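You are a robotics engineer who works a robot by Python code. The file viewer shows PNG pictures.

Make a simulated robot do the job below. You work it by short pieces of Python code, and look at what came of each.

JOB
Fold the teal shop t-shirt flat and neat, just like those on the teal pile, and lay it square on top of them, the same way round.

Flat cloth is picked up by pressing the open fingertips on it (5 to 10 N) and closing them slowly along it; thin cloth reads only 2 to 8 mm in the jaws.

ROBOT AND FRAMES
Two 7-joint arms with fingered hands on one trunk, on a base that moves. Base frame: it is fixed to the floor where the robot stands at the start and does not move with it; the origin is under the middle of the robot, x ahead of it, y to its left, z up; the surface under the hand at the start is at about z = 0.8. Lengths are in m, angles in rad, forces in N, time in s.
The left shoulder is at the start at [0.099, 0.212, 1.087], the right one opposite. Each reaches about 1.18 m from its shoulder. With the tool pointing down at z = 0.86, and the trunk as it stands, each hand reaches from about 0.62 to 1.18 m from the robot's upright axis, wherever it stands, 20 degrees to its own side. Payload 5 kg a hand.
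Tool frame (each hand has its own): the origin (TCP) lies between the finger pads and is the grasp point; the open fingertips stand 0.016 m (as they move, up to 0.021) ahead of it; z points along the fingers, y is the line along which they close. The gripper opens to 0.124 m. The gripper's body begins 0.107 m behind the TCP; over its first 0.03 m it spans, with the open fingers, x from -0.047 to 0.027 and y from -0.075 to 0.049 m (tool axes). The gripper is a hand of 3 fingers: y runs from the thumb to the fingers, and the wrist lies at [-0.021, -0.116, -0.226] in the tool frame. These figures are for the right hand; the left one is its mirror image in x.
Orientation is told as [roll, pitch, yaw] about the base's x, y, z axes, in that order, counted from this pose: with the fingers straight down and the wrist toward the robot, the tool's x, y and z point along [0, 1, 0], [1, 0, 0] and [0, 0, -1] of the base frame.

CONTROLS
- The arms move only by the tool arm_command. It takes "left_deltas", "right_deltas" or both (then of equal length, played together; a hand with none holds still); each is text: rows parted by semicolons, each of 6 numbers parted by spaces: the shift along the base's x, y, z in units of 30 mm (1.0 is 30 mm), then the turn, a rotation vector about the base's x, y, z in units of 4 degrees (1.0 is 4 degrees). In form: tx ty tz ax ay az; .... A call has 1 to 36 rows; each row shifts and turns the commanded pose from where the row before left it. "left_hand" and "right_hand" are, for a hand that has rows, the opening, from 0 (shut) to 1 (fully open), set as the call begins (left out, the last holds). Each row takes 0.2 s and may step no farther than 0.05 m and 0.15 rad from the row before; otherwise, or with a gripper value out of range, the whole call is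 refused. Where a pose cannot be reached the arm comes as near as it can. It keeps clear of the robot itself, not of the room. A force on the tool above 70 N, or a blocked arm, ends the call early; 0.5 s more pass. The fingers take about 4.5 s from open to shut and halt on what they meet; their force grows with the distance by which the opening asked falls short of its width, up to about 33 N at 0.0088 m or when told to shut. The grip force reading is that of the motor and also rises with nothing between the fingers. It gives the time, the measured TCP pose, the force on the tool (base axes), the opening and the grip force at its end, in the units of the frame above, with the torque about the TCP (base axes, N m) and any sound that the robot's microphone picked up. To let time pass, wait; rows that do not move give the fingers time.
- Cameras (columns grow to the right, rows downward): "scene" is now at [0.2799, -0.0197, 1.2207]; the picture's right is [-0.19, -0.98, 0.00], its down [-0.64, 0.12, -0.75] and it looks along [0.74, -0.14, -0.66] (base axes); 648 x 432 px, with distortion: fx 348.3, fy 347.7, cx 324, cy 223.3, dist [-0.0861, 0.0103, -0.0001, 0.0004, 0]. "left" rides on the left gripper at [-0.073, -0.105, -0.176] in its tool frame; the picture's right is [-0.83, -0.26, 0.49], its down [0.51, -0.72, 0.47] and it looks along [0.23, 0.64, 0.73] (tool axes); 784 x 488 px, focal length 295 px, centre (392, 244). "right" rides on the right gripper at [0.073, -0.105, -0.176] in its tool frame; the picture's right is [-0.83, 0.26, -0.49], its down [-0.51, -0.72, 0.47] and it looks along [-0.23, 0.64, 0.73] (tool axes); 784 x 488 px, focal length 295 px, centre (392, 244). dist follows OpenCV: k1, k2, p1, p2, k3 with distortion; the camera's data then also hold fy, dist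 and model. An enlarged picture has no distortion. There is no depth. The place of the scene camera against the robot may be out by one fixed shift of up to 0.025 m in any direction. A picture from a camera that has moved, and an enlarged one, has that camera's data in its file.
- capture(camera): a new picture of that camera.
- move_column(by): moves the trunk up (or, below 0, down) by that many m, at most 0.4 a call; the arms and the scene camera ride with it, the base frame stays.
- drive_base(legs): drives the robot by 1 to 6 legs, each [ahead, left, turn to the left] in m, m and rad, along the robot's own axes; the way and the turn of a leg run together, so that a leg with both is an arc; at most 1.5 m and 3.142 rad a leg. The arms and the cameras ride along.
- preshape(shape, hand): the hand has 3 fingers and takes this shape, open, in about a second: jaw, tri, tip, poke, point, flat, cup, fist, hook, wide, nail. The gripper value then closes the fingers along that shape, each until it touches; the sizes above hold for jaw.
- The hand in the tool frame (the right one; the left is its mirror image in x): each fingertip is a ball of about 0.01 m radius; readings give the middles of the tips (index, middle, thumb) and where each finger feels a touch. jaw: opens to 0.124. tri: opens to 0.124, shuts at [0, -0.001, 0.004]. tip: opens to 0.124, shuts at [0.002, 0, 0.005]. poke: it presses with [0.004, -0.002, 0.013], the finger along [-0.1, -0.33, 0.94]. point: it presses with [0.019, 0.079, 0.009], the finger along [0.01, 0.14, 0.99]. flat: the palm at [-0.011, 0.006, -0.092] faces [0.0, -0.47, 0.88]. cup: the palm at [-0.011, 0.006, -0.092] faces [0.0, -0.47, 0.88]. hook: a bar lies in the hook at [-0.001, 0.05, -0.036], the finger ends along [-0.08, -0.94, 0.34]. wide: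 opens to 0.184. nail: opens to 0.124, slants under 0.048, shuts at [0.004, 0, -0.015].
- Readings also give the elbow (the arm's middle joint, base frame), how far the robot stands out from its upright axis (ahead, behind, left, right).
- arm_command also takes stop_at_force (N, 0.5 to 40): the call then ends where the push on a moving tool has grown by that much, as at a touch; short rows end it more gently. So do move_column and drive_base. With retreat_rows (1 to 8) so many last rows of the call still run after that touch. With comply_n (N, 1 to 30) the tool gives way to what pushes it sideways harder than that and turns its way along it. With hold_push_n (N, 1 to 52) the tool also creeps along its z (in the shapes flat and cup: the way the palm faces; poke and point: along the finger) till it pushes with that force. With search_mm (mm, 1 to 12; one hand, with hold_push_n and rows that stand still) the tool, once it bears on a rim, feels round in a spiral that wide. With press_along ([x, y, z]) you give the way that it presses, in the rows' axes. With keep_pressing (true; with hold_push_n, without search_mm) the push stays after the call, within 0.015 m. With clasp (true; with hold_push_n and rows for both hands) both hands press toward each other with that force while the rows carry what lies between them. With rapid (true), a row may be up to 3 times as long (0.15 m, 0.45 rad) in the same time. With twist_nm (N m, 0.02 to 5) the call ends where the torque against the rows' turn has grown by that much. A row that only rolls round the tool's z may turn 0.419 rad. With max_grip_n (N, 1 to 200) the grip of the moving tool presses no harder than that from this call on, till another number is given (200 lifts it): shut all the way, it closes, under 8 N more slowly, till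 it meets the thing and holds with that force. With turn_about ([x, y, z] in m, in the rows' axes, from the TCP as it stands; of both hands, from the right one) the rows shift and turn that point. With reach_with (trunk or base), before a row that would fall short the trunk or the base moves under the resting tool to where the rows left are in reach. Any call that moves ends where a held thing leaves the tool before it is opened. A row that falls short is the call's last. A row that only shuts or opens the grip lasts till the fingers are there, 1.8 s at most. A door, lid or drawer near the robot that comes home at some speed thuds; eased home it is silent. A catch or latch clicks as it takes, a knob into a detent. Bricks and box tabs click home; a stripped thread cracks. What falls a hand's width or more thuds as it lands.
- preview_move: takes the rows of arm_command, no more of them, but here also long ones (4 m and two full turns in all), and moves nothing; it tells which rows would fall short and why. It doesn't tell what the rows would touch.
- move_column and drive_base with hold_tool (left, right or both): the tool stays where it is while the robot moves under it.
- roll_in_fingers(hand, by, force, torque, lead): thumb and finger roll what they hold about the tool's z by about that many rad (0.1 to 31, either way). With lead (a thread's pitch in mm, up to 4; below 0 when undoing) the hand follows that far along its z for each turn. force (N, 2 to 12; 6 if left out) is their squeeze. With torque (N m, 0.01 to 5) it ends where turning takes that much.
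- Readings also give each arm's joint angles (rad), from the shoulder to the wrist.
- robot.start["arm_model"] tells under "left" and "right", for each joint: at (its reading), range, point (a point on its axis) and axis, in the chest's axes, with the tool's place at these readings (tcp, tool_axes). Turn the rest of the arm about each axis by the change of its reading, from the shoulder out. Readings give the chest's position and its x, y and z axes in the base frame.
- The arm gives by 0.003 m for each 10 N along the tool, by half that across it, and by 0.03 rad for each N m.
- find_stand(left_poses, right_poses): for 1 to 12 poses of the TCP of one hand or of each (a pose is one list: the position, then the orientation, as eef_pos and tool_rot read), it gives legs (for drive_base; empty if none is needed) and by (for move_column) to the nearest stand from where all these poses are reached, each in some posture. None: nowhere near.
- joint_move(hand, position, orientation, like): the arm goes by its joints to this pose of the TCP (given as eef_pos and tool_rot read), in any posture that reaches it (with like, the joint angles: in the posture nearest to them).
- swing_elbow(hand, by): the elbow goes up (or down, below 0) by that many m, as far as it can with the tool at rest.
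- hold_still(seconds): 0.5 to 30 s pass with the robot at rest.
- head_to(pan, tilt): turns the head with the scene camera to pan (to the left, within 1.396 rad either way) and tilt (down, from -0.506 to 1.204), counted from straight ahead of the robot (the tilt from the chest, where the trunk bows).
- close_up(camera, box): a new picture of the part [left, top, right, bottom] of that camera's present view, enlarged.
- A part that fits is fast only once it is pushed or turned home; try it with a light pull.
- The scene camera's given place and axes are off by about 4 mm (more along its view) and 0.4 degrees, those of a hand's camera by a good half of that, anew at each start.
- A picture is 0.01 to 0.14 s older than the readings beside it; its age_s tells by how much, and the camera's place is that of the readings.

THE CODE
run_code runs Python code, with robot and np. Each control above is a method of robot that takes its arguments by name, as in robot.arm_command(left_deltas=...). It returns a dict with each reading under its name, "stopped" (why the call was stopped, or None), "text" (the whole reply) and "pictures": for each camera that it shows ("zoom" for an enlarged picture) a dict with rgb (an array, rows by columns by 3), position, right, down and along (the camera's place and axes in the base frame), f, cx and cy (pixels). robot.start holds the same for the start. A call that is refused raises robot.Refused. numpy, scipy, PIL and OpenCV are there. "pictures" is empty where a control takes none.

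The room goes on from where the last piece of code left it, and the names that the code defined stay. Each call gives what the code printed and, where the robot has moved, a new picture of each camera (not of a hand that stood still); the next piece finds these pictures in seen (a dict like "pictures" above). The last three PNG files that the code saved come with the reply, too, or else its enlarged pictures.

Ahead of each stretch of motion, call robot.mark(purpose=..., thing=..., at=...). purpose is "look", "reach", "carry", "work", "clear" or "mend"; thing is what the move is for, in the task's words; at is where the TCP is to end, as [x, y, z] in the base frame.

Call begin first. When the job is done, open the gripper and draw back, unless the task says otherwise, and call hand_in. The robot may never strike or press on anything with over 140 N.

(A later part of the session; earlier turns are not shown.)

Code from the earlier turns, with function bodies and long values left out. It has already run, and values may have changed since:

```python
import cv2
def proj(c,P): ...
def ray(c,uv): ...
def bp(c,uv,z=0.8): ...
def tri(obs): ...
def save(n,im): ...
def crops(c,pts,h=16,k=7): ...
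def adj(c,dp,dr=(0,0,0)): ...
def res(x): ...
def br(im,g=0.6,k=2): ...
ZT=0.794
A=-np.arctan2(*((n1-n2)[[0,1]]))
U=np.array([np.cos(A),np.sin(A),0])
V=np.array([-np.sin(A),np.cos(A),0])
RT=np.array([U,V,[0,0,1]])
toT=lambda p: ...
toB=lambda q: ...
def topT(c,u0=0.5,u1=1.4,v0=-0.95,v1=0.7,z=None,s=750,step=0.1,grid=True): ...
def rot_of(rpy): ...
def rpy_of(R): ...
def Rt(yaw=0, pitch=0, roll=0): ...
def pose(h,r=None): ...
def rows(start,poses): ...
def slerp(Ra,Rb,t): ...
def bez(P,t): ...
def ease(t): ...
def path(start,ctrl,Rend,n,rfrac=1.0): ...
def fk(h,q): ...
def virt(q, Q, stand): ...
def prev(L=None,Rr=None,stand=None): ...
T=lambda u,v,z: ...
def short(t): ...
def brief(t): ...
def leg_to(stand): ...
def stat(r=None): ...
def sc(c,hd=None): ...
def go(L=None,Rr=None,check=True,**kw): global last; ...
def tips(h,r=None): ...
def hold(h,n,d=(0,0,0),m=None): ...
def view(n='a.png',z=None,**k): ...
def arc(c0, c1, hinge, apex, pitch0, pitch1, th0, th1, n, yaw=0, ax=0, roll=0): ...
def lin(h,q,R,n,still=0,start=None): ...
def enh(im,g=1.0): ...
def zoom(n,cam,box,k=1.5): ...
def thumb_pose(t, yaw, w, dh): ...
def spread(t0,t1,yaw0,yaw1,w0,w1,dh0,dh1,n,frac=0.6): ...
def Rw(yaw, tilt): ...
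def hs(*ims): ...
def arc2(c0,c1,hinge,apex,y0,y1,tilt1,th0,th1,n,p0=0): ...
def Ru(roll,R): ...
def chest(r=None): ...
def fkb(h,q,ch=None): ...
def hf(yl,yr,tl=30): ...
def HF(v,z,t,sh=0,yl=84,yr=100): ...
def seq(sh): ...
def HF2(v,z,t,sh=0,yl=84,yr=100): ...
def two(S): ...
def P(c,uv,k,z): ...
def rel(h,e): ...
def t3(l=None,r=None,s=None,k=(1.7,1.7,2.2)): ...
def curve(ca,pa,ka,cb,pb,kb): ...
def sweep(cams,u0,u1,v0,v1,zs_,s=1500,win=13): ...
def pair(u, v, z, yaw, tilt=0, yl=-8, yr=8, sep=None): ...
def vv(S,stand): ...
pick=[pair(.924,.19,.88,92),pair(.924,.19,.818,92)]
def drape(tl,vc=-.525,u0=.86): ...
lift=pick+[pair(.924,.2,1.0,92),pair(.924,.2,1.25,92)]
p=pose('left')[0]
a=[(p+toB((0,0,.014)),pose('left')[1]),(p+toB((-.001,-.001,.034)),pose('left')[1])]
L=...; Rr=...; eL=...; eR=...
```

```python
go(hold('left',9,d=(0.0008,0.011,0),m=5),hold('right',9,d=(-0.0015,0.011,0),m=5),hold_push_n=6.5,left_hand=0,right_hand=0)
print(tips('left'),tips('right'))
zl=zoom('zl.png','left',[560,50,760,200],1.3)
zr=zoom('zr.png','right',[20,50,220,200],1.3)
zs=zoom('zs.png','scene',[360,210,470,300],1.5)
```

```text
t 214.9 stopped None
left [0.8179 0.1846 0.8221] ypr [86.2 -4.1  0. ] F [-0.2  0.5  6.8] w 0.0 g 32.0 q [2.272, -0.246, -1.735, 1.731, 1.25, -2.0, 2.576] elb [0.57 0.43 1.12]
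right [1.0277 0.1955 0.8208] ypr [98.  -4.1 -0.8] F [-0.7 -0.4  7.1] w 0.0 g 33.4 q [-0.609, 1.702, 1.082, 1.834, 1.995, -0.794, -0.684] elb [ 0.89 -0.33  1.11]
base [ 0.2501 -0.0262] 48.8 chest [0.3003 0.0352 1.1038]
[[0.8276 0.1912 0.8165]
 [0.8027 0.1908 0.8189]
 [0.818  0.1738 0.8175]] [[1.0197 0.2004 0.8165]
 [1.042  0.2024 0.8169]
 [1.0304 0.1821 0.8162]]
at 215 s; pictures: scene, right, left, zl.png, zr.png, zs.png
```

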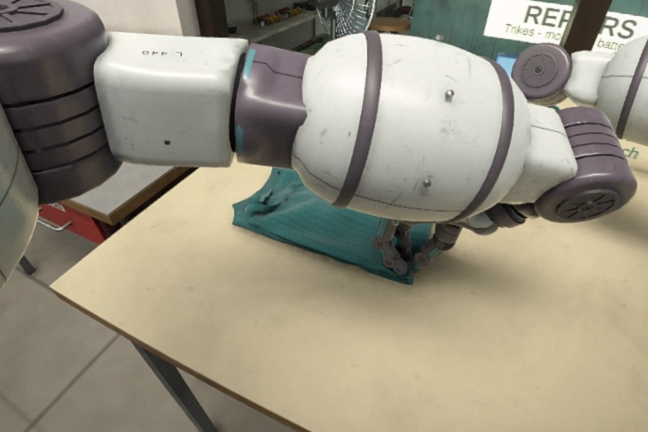

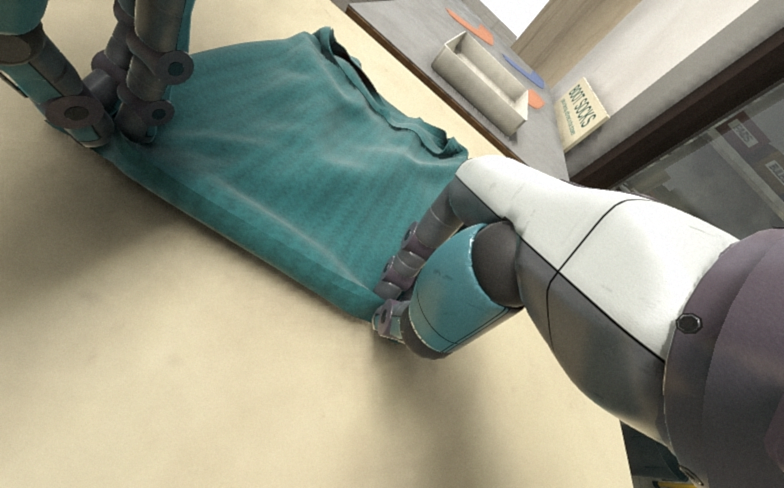

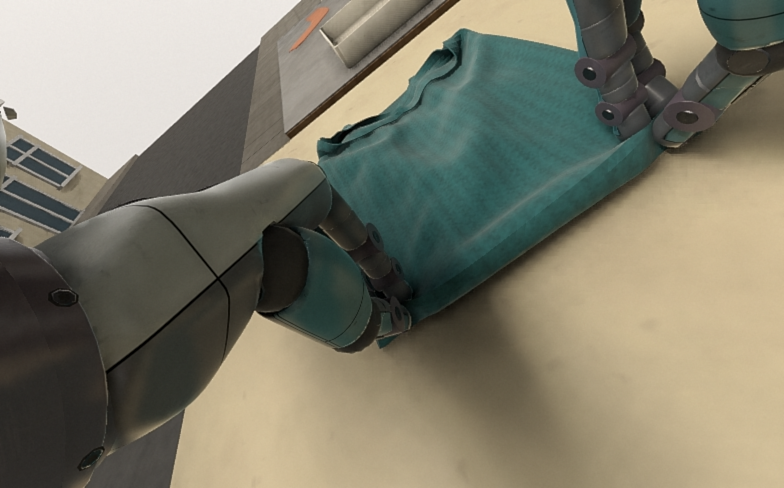

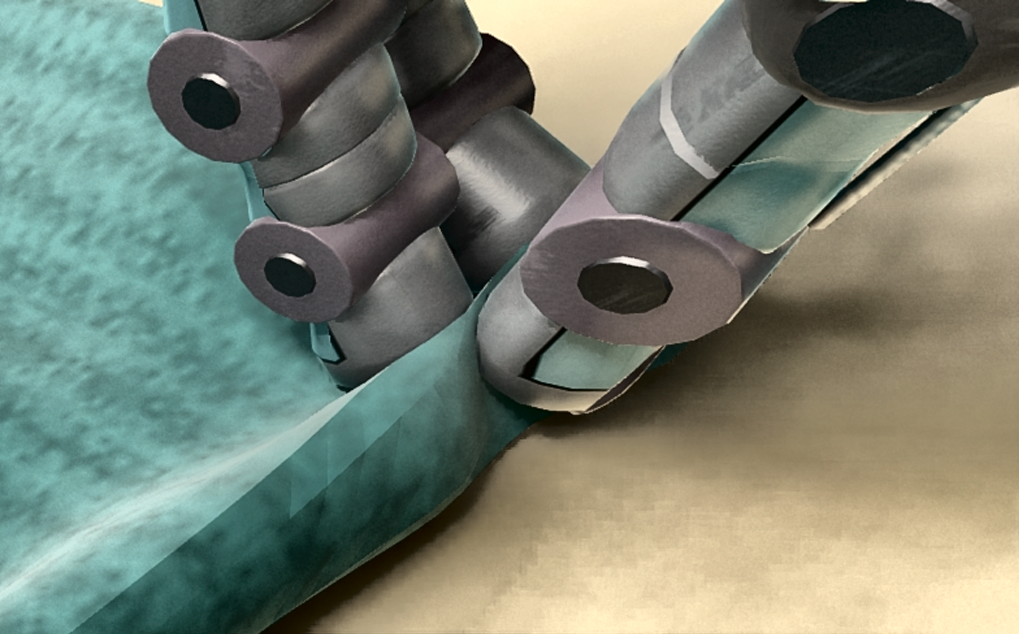

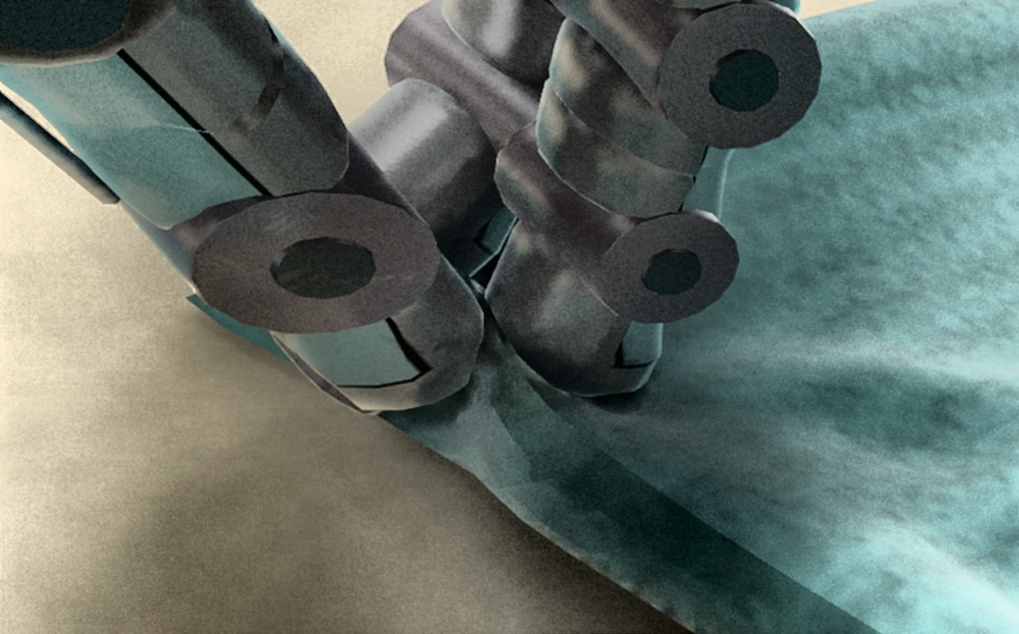

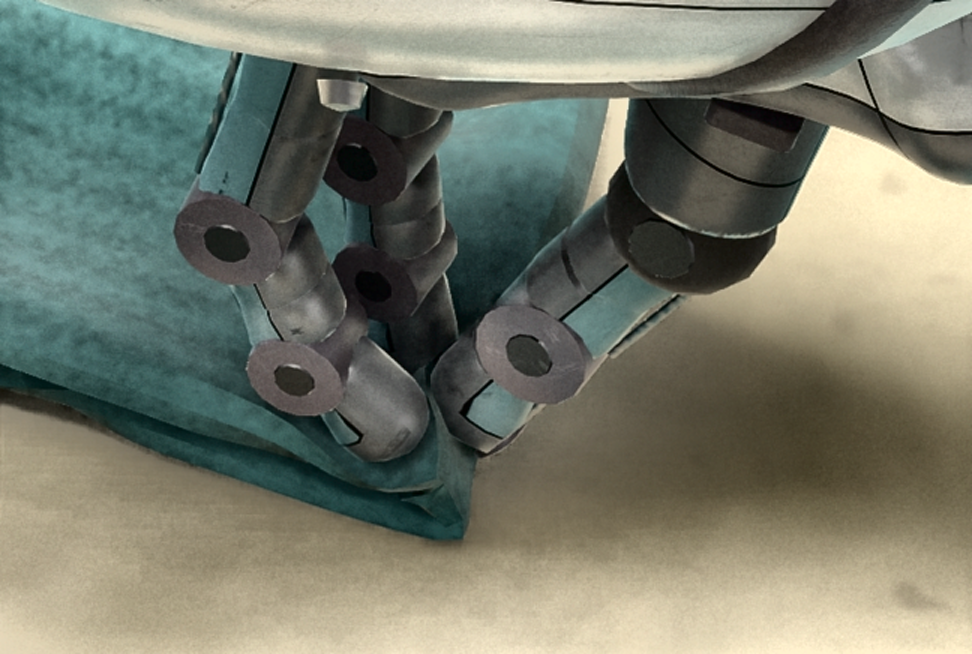

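```python
pL,pR=pose('left')[0],pose('right')[0]
L=path(pose('left'),[pL+toB((0,0,.04)),pL+toB((-.001,-.005,.085))],Rt(86),7)
Rr=path(pose('right'),[pR+toB((0,0,.04)),pR+toB((.001,-.005,.086))],Rt(98),7)
robot.mark(purpose='carry',thing='folded teal t-shirt onto the teal pile',at=[float(x) for x in T(1.19,-.42,.885)])
go(L,Rr)
print(tips('left'),tips('right'))
zl=zoom('zl.png','left',[560,50,760,200],1.3)
zr=zoom('zr.png','right',[20,50,220,200],1.3)
zs=zoom('zs.png','scene',[330,170,470,290],1.7)
```

```text
t 216.8 stopped None
left [0.8183 0.1798 0.9037] ypr [85.9 -0.2  0.2] F [ 0.2  0.1 -0.7] w 0.0 g 33.2 q [2.419, -0.215, -1.642, 1.74, 1.412, -1.969, 2.536] elb [0.55 0.43 1.19]
right [1.0296 0.1909 0.9033] ypr [97.9 -0.1  0.2] F [-0.3  0.1 -0.4] w 0.0 g 32.8 q [-0.487, 1.717, 1.145, 1.826, 1.97, -1.012, -0.565] elb [ 0.89 -0.33  1.12]
base [ 0.2501 -0.0262] 48.8 chest [0.302  0.0358 1.1024]
[[0.8279 0.1859 0.8976]
 [0.8031 0.1859 0.9002]
 [0.8164 0.1698 0.9003]] [[1.02   0.1953 0.8989]
 [1.0418 0.196  0.9011]
 [1.0307 0.178  0.9002]]
at 217 s; pictures: scene, right, left, zl.png, zr.png, zs.png
```

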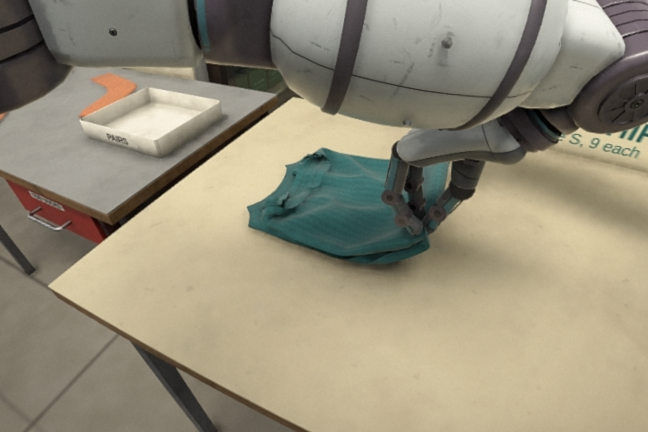

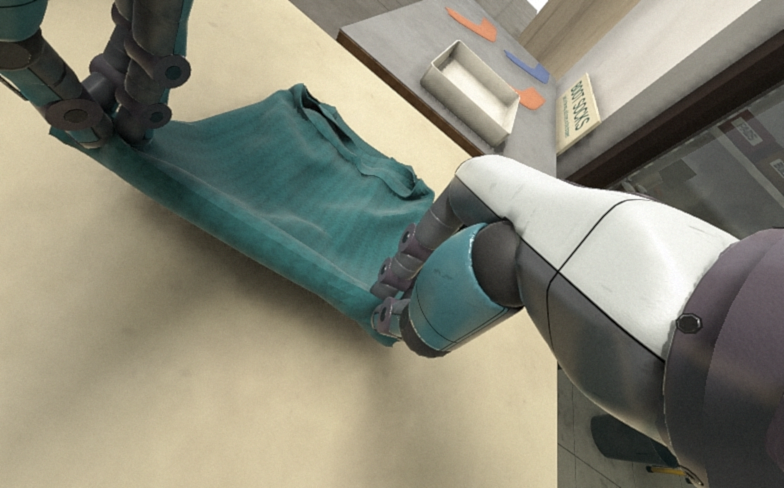

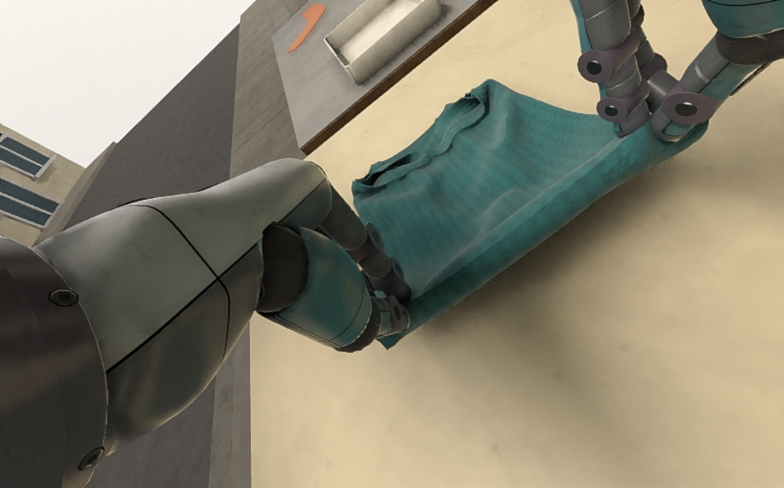

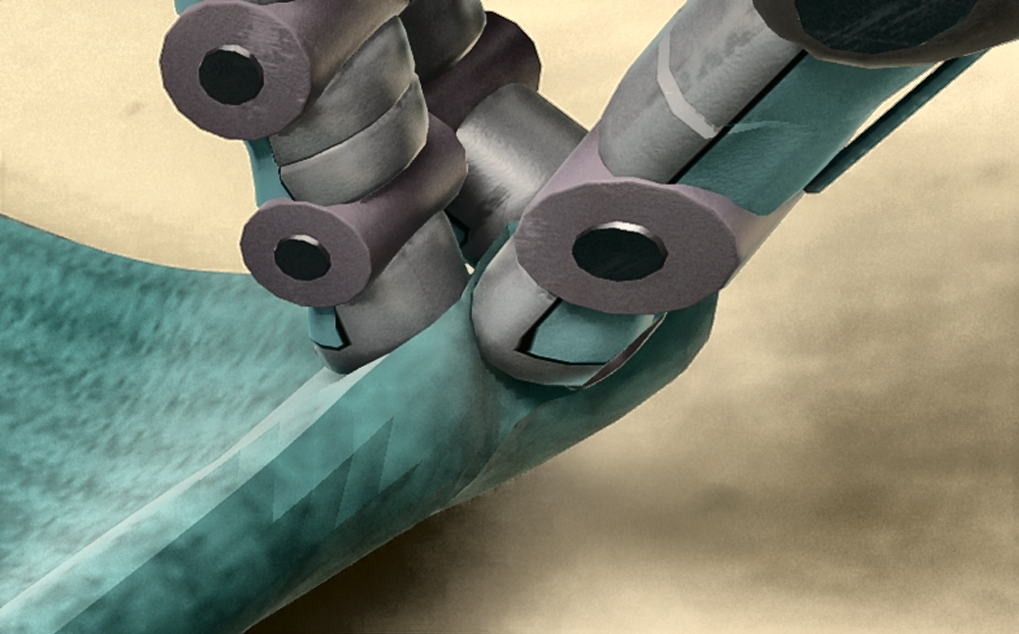

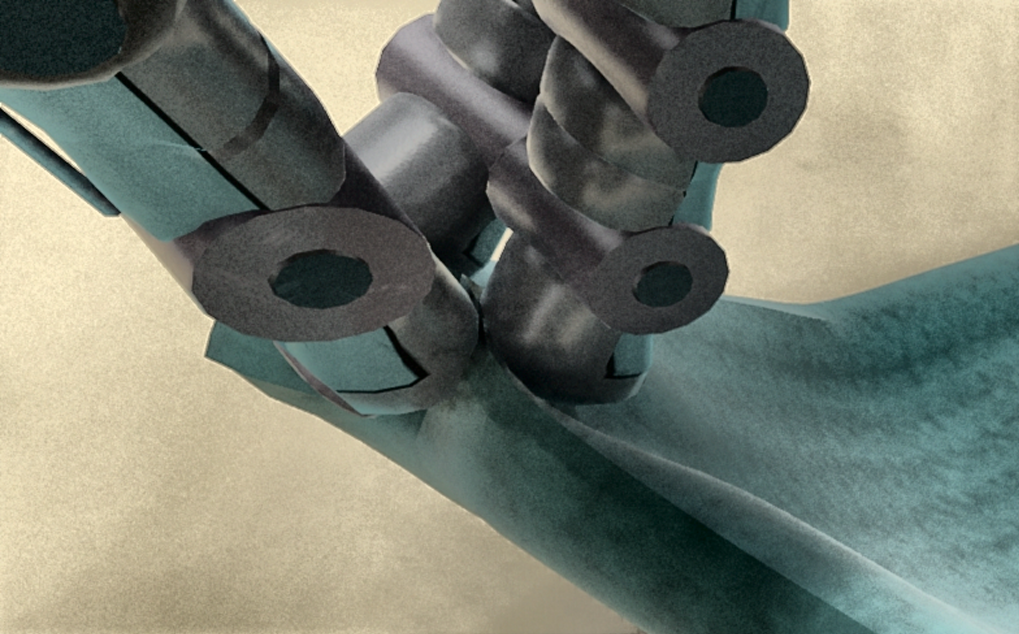

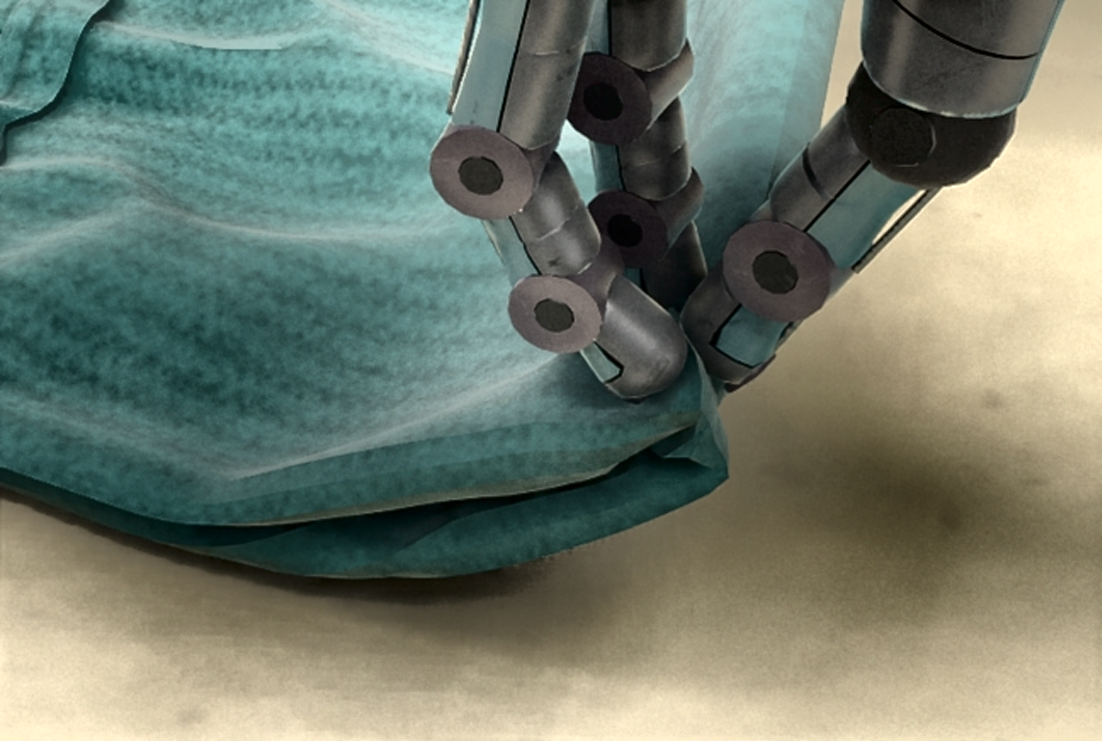

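```python
def cu():
    a=robot.close_up(camera='left',box=[625,95,705,165])['pictures']['zoom']['rgb'];b=robot.close_up(camera='right',box=[80,95,160,165])['pictures']['zoom']['rgb']
    return np.hstack([enh(a),enh(b)])
c0=cu()
last=robot.hold_still(seconds=4);stat()
c1=cu()
save('c.png',np.vstack([c0,c1]))
```

```text
t 221.0 stopped None
left [0.8181 0.1795 0.9038] ypr [85.9 -0.2  0.2] F [ 0.1  0.  -0.7] w 0.0 g 33.0 q [2.419, -0.215, -1.642, 1.74, 1.412, -1.969, 2.534] elb [0.55 0.43 1.19]
right [1.0295 0.1907 0.9033] ypr [97.9 -0.1  0.1] F [-0.4  0.1 -0.5] w 0.0 g 32.8 q [-0.487, 1.717, 1.145, 1.824, 1.97, -1.012, -0.565] elb [ 0.89 -0.33  1.12]
base [ 0.2501 -0.0262] 48.8 chest [0.3019 0.0356 1.1025]
at 221 s; pictures: scene, c.png
```

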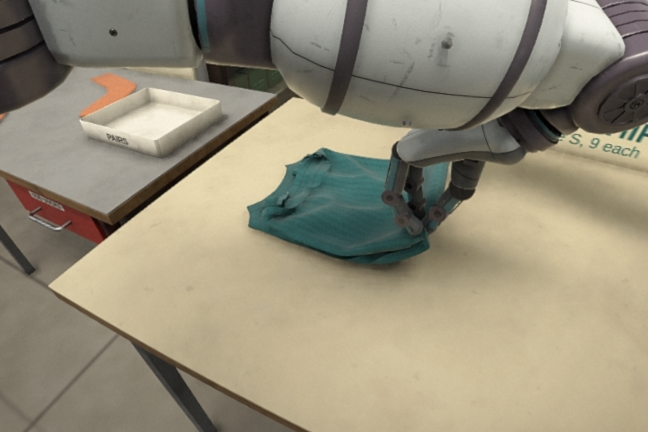

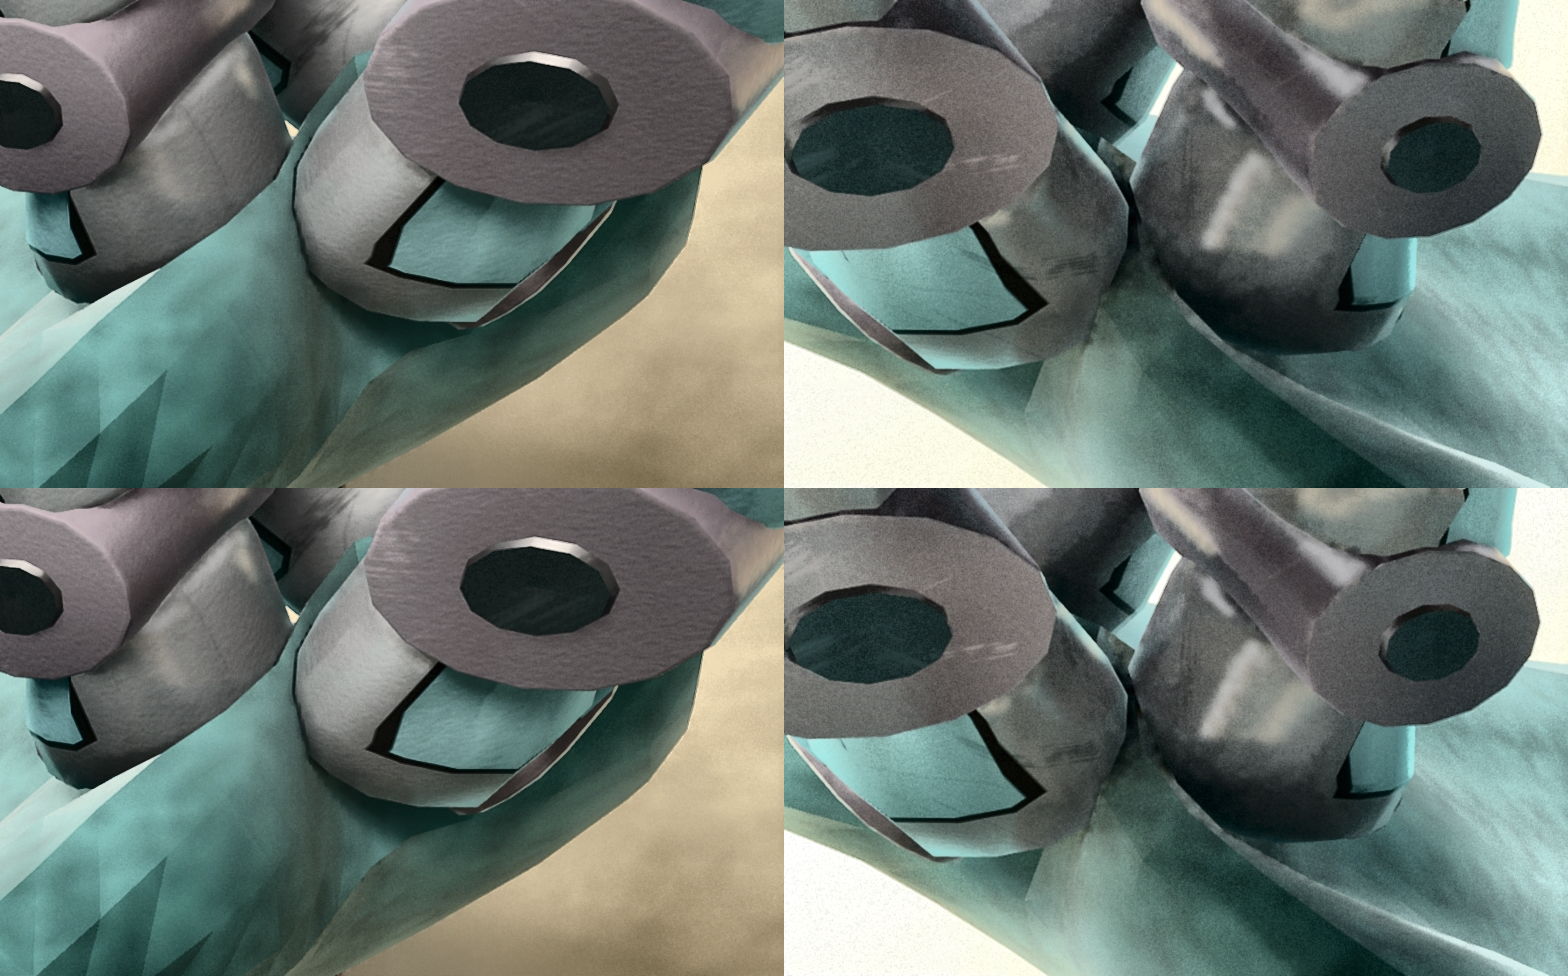

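```python
pL,pR=pose('left')[0],pose('right')[0]
L=path(pose('left'),[pL+toB((0,0.0,.15)),pL+toB((0,0.02,.325))],Rt(86),18)
Rr=path(pose('right'),[pR+toB((0,0.0,.15)),pR+toB((0,0.02,.325))],Rt(98),18)
go(L,Rr)
c2=cu();save('c.png',np.vstack([c1,c2]))
```

```text
t 224.9 stopped None
left [0.8168 0.1995 1.2288] ypr [86.   0.   0.2] F [-0.1 -0.4 -1.2] w 0.0 g 32.9 q [2.943, -0.143, -1.496, 1.442, 1.778, -2.018, 2.149] elb [0.46 0.38 1.41]
right [1.0289 0.2106 1.2279] ypr [97.9  0.   0. ] F [-0.1 -0.4 -0.7] w 0.0 g 32.6 q [-0.178, 1.972, 1.337, 1.501, 2.136, -1.478, -0.431] elb [ 0.9  -0.25  1.24]
base [ 0.25   -0.0262] 48.8 chest [0.3015 0.0357 1.1026]
at 226 s; pictures: scene, right, left, c.png
```

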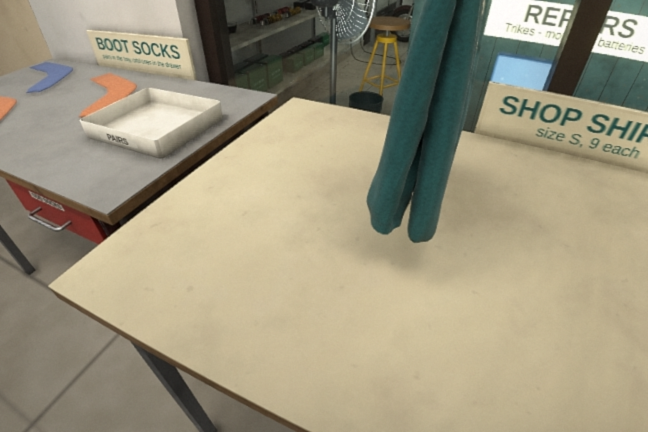

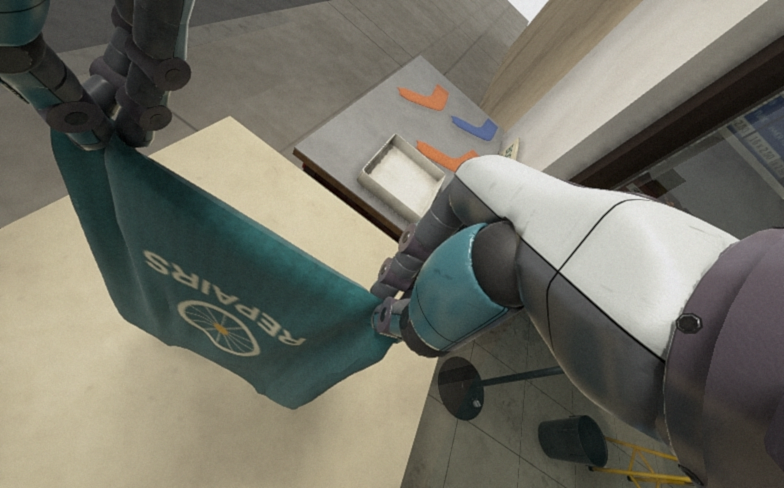

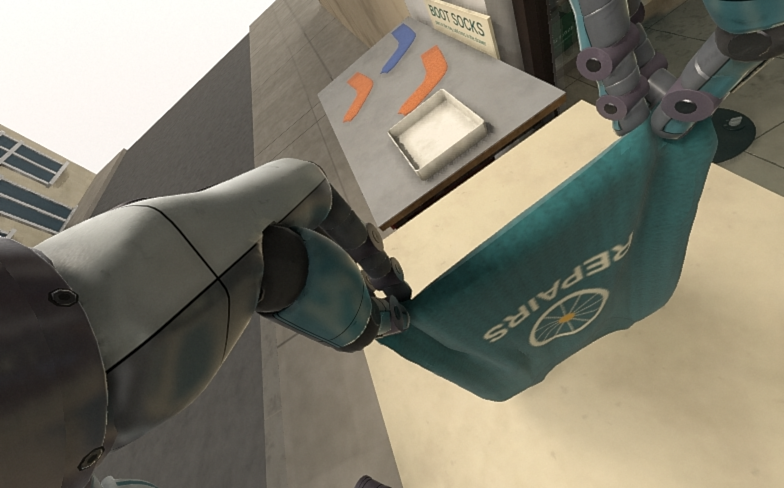

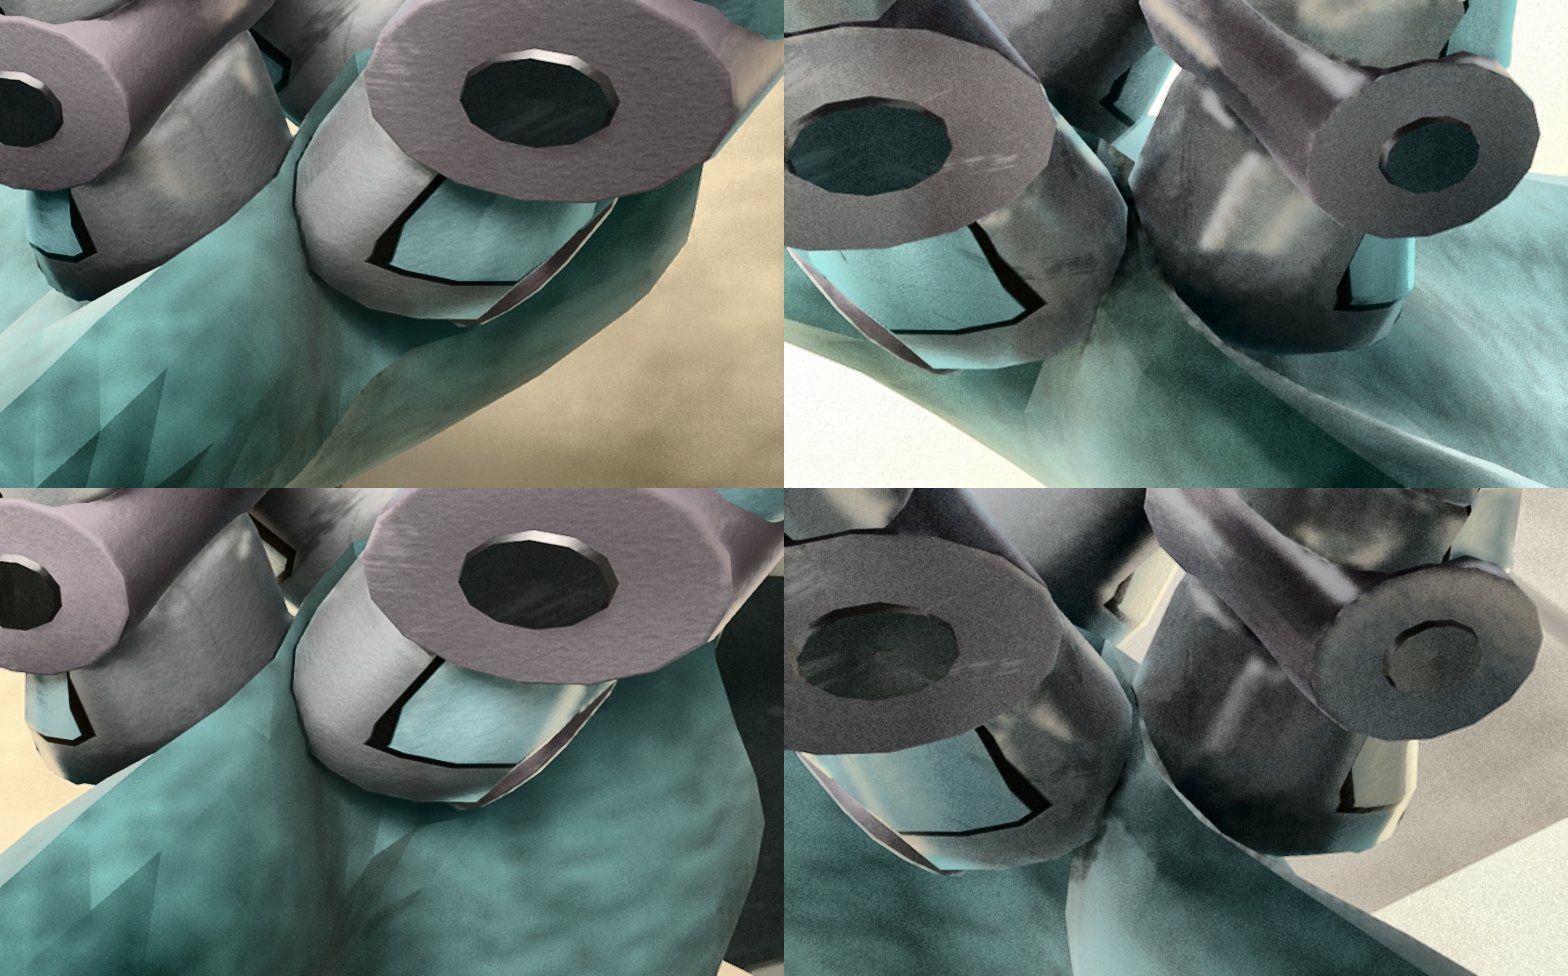

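```python
zs=zoom('zs.png','scene',[330,90,490,260],2.0)
zl=zoom('zl.png','left',[440,200,720,420],1.5)
zr=zoom('zr.png','right',[80,210,380,430],1.5)
```

```text
at 226 s; pictures: zs.png, zl.png, zr.png
```

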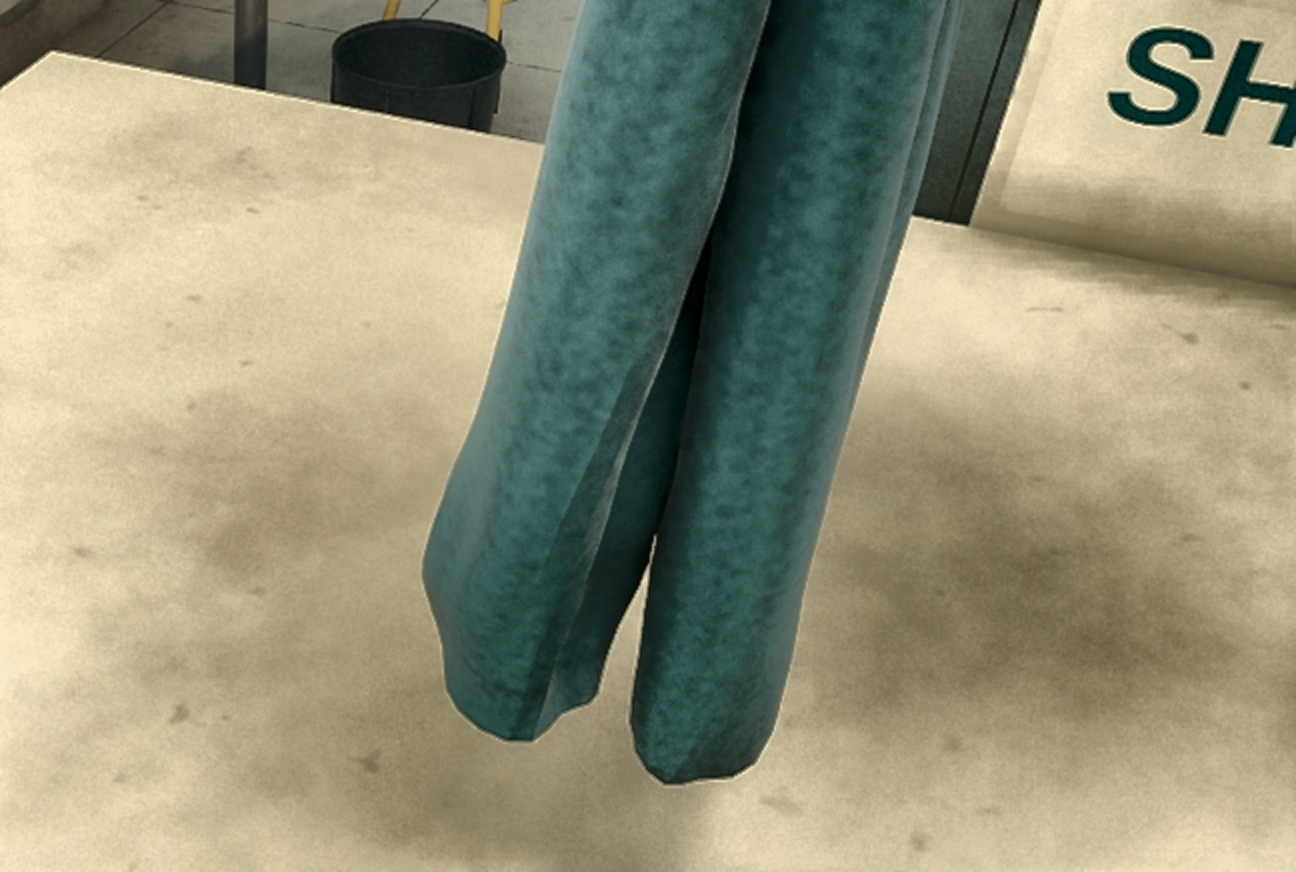

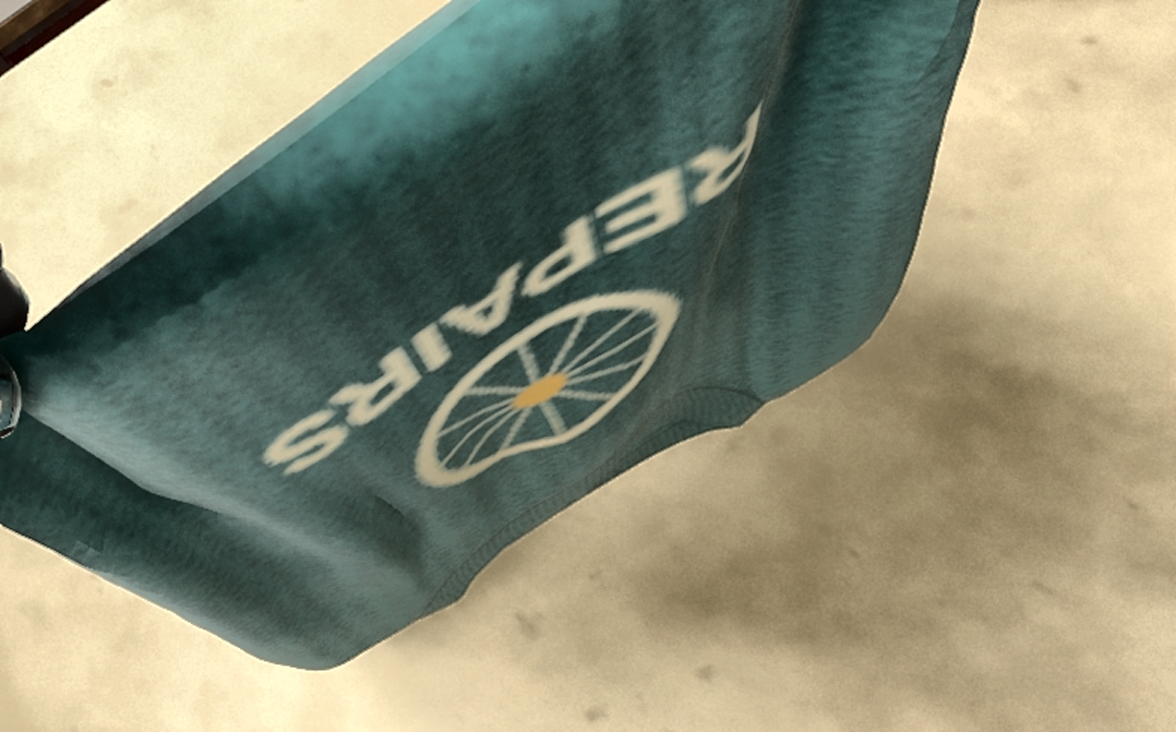

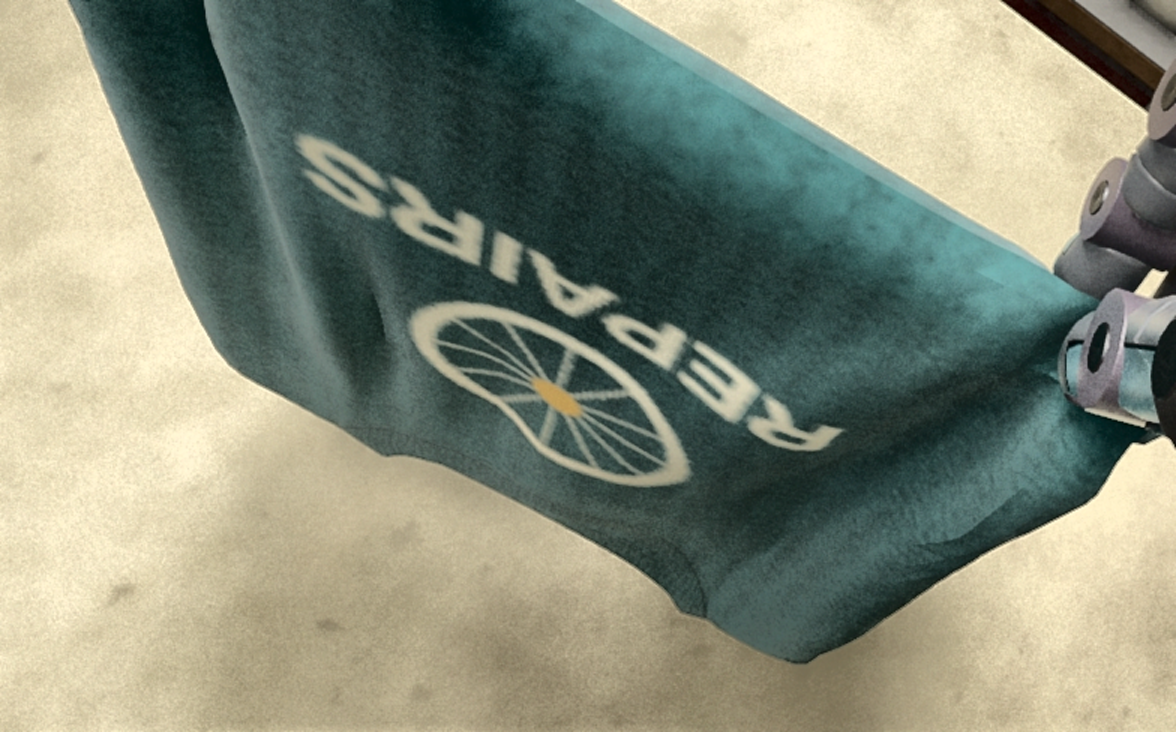

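```python
k=(1.5,1.5,2.0)
print('far neck',*t3((742,426),(682,612),None,k),'near neck',*t3((458,601),(388,455),None,k),'hub',*t3((540,391),(557,397),None,k))
print('near collar seam',*t3((422,615),(340,428),None,k),'far',*t3((765,402),(707,617),None,k))
def onu(c,uv,k,u):
    d=toT(ray(c,np.array(uv)/k)[0]) if False else RT@ray(c,np.array(uv)/k)[0];o=RT@c['position'];return (o+d*(u-o[0])/d[0]).round(3)
print('hem near',onu(zs,(520,741),2,.80),onu(zs,(423,575),2,.82),'shoulder near',onu(zs,(680,783),2,.80),onu(zs,(775,720),2,.82))
pL,pR=toT(pose('left')[0]),toT(pose('right')[0]);d=pR-pL;print('sep',np.linalg.norm(d),np.degrees(np.arctan2(d[1],d[0])))
SEP=float(np.linalg.norm(d))
def pr_(u,v,z,yaw,tilt=0): return pair(u,v,z,yaw,tilt,yl=-7,yr=5)
def drape(tl,vc=-.525,u0=.86):
    return [pr_(u0,vc,1.25,0,0),pr_(u0+.03,vc,1.19,0,3),pr_(.98,vc,1.11,0,tl*.3),pr_(1.10,vc,.98,0,tl*.7),pr_(1.20,vc,.885,0,tl),pr_(1.22,vc,.92,0,tl),pr_(1.18,vc,1.0,0,10)]
for st in((.26,-.42,5),(.26,-.42,10),(.26,-.42,15),(.26,-.44,8),(.26,-.38,10)):
  for tl in(20,30,36):
    print(st,tl,brief(prev(*two(vv(drape(tl),st)))))
```

```text
far neck [1.0117 0.1749 0.8632] [0.0019 0.0019] near neck [0.8671 0.1668 0.8597] [0.0013 0.0013] hub [0.929  0.1764 1.0609] [0.002 0.002]
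near collar seam [0.8518 0.1629 0.8911] [0.0023 0.0023] far [1.0208 0.1757 0.8819] [0.002 0.002]
hem near [0.8   0.216 0.872] [0.82  0.255 0.903] shoulder near [0.8   0.172 0.874] [0.82  0.154 0.887]
sep 0.21240541424361098 3.0095787367396527
(0.26, -0.42, 5) 20 OK
(0.26, -0.42, 5) 30 r:row 6 (row 6: joint 2 at its end (1 is at the shoulder); short by 0.019 m and 0.0 rad
(0.26, -0.42, 5) 36 l:row 6 (row 6: the arm is stretched; short by 0.041 m and 0.0 rad; another posture of  | r:row 5, 6, 7 (row 5: joint 2 at its end (1 is at the shoulder); short by 0.016 m and 0
(0.26, -0.42, 10) 20 OK
(0.26, -0.42, 10) 30 l:row 6 (row 6: the arm is stretched; short by 0.031 m and 0.0 rad; another posture of 
(0.26, -0.42, 10) 36 l:row 5, 6, 7 (row 5: the arm is stretched; short by 0.021 m and 0.035 rad; another pos
(0.26, -0.42, 15) 20 OK
(0.26, -0.42, 15) 30 l:row 5, 6 (row 5: joint 2 at its end (1 is at the shoulder); short by 0.017 m and 0.01
(0.26, -0.42, 15) 36 l:row 5, 6, 7 (row 5: joint 2 at its end (1 is at the shoulder); short by 0.042 m and 0
(0.26, -0.44, 8) 20 OK
(0.26, -0.44, 8) 30 l:row 6 (row 6: the arm is stretched; short by 0.01 m and 0.0 rad; another posture of t
(0.26, -0.44, 8) 36 l:row 5, 6 (row 5: the arm is stretched; short by 0.009 m and 0.017 rad; another postur | r:row 6 (row 6: joint 2 at its end (1 is at the shoulder); short by 0.024 m and 0.0 rad
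(0.26, -0.38, 10) 20 OK
(0.26, -0.38, 10) 30 l:row 5, 6 (row 5: the arm is stretched; short by 0.006 m and 0.0 rad; another posture 
(0.26, -0.38, 10) 36 l:row 5, 6, 7 (row 5: the arm is stretched; short by 0.031 m and 0.035 rad; another pos
at 226 s; pictures: scene
```

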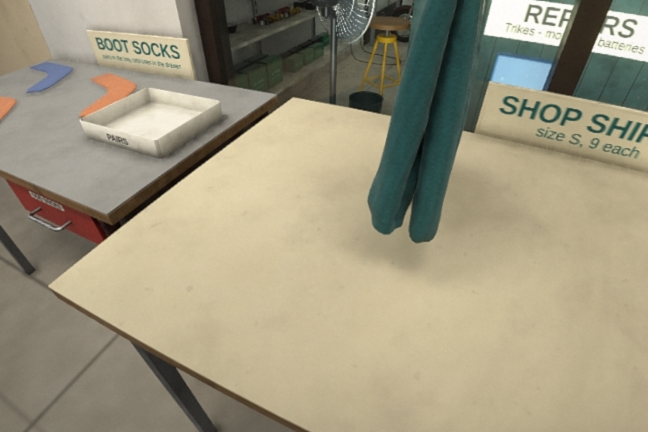

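```python
def pairpath(P0,ctrl,n,es=True):
    # P0, ctrl: (u,v,z,yaw,tilt) of the pair; Bezier in these five numbers
    pts=[np.array(P0,float)]+[np.array(c,float) for c in ctrl]
    return [pr_(*bez(pts,ease(i/n) if es else i/n)) for i in range(1,n+1)]
def cur():
    a,b=toT(pose('left')[0]),toT(pose('right')[0]);d=b-a;c=(a+b)/2
    return [c[0],c[1],c[2],np.degrees(np.arctan2(d[1],d[0]))+90,0]
print(cur())
S=pairpath(cur(),[(.90,.212,1.258,88,0),(.875,.22,1.258,82,0)],7)
go(*two(S))
def legs_via(stands):
    global last
    keep=last;out=[];tmp=dict(last)
    for st in stands:
        last=tmp;out.append(leg_to(st));tmp=dict(tmp);q=toB([st[0],st[1],0]);tmp['robot x, y, heading']=[q[0],q[1],A+np.radians(st[2])]
    last=keep;return out
lg=legs_via([(.245,-.228,28.4),(.26,-.43,8)]);print(lg)
last=robot.drive_base(legs=lg);stat();print(cur())
view('a.png',z=0.85,u0=0.7,u1=1.35,v0=-0.85,v1=-0.25,s=1400)
```

```text
[np.float64(0.9228860325351074), np.float64(0.20506165768277795), np.float64(1.2283499999999998), np.float64(93.00957873673966), 0]
t 228.8 stopped None
left [0.7702 0.2357 1.2586] ypr [75.   0.3 -0.2] F [-0.1 -0.5 -0.9] w 0.0 g 32.9 q [2.943, 0.023, -1.433, 1.604, 1.74, -1.97, 1.984] elb [0.4  0.43 1.42]
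right [0.9796 0.2055 1.2589] ypr [86.8  0.2  0.2] F [-0.2 -0.2 -0.6] w 0.0 g 32.9 q [-0.066, 1.953, 1.321, 1.642, 2.047, -1.47, -0.122] elb [ 0.89 -0.27  1.25]
base [ 0.2501 -0.0262] 48.8 chest [0.3019 0.0358 1.1024]
[[-0.130605672443638, -0.155365118483536, -0.3565255523387086], [-0.049101016912703896, -0.19762157554425888, -0.35604716740684317]]
t 233.6 stopped None
left [ 0.8246 -0.5701  1.258 ] ypr [34.3  0.3 -0.2] F [-0.2 -0.3 -1.6] w 0.0 g 33.1 q [2.943, 0.023, -1.433, 1.606, 1.74, -1.97, 1.986] elb [ 0.67 -0.18  1.42]
right [ 0.9643 -0.7297  1.2584] ypr [46.2  0.1  0.2] F [-0.3 -0.  -0.6] w 0.0 g 33.4 q [-0.068, 1.953, 1.321, 1.642, 2.049, -1.47, -0.124] elb [ 0.59 -1.03  1.25]
base [ 0.2582 -0.4304] 8.0 chest [ 0.3394 -0.4171  1.1024]
[np.float64(0.8944314057381378), np.float64(-0.6499143985397604), np.float64(1.2582), np.float64(41.20628216158813), 0]
Traceback (most recent call last):
  File "code106", line 20, in <module>
    view('a.png',z=0.85,u0=0.7,u1=1.35,v0=-0.85,v1=-0.25,s=1400)
    ~~~~^^^^^^^^^^^^^^^^^^^^^^^^^^^^^^^^^^^^^^^^^^^^^^^^^^^^^^^^
  File "code17", line 3, in view
    save(n,topT(sc(robot.capture(camera='scene')['pictures']['scene']),z=z or ZT+.003,**{**dict(u0=0.5,u1=1.4,v0=-0.45,v1=0.7,s=1000,step=0.05),**k}))
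           ~~~~^^^^^^^^^^^^^^^^^^^^^^^^^^^^^^^^^^^^^^^^^^^^^^^^^^^^^^^^^^^^^^^^^^^^^^^^^^^^^^^^^^^^^^^^^^^^^^^^^^^^^^^^^^^^^^^^^^^^^^^^^^^^^^^^^^^^^^
  File "code7", line 29, in topT
    return top(c,u0,u1,v0,v1,z,s,grid,step)
TypeError: 'float' object is not callable
at 234 s; pictures: scene, right, left
```

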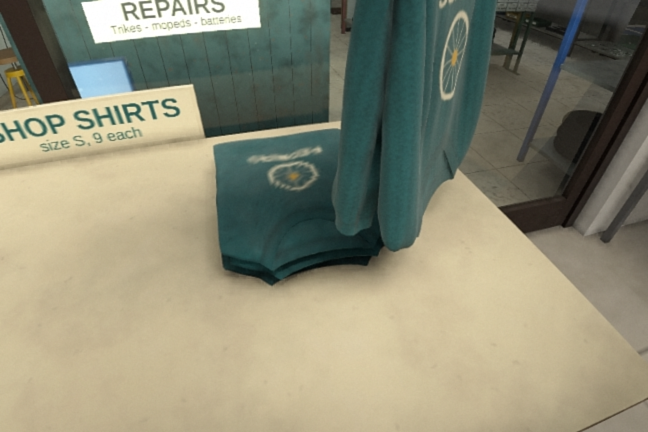

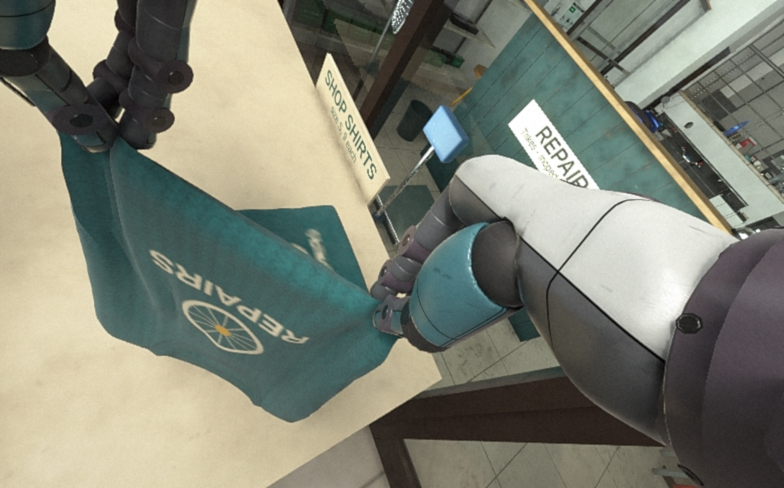

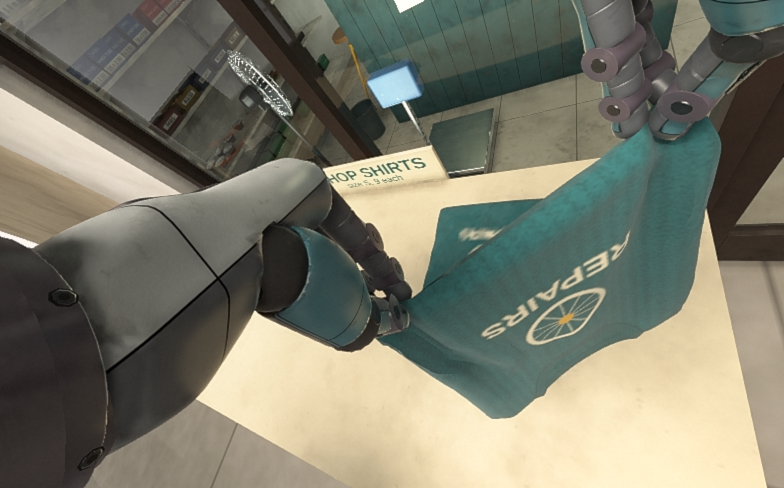

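```python
def topT(c,u0=0.5,u1=1.4,v0=-0.95,v1=0.7,z=None,s=750,step=0.1,grid=True):
    us=np.arange(u1,u0,-1/s);vs=np.arange(v1,v0,-1/s);Ug,Vg=np.meshgrid(us,vs,indexing='ij')
    q=proj(c,Ug[...,None]*U+Vg[...,None]*V+np.array([0,0,z or ZT])).astype(np.float32)
    im=np.ascontiguousarray(cv2.remap(c['rgb'],q[...,0],q[...,1],cv2.INTER_CUBIC));o=im.copy()
    if grid:
        for u in np.arange(np.ceil(u0/step)*step,u1,step):
            y=int(round((u1-u)*s));cv2.line(o,(0,y),(o.shape[1],y),(255,40,40),1);cv2.putText(im,'%.2f'%u,(2,y-3),0,.45,(255,255,0),1)
        for v in np.arange(np.ceil(v0/step)*step,v1,step):
            x=int(round((v1-v)*s));cv2.line(o,(x,0),(x,o.shape[0]),(255,40,40),1);cv2.putText(im,'%.2f'%v,(x+2,13),0,.45,(255,255,0),1)
        m=(o[...,0]==255)&(o[...,1]==40);im[m]=(im[m]*.55+np.array([255,40,40])*.45).astype(np.uint8)
    return im
zs=zoom('zs.png','scene',[190,115,420,300],2.0)
zr=zoom('zr.png','right',[220,180,400,310],1.2)
zl=zoom('zl.png','left',[400,180,560,300],1.2)
```

```text
at 236 s; pictures: zs.png, zr.png, zl.png
```

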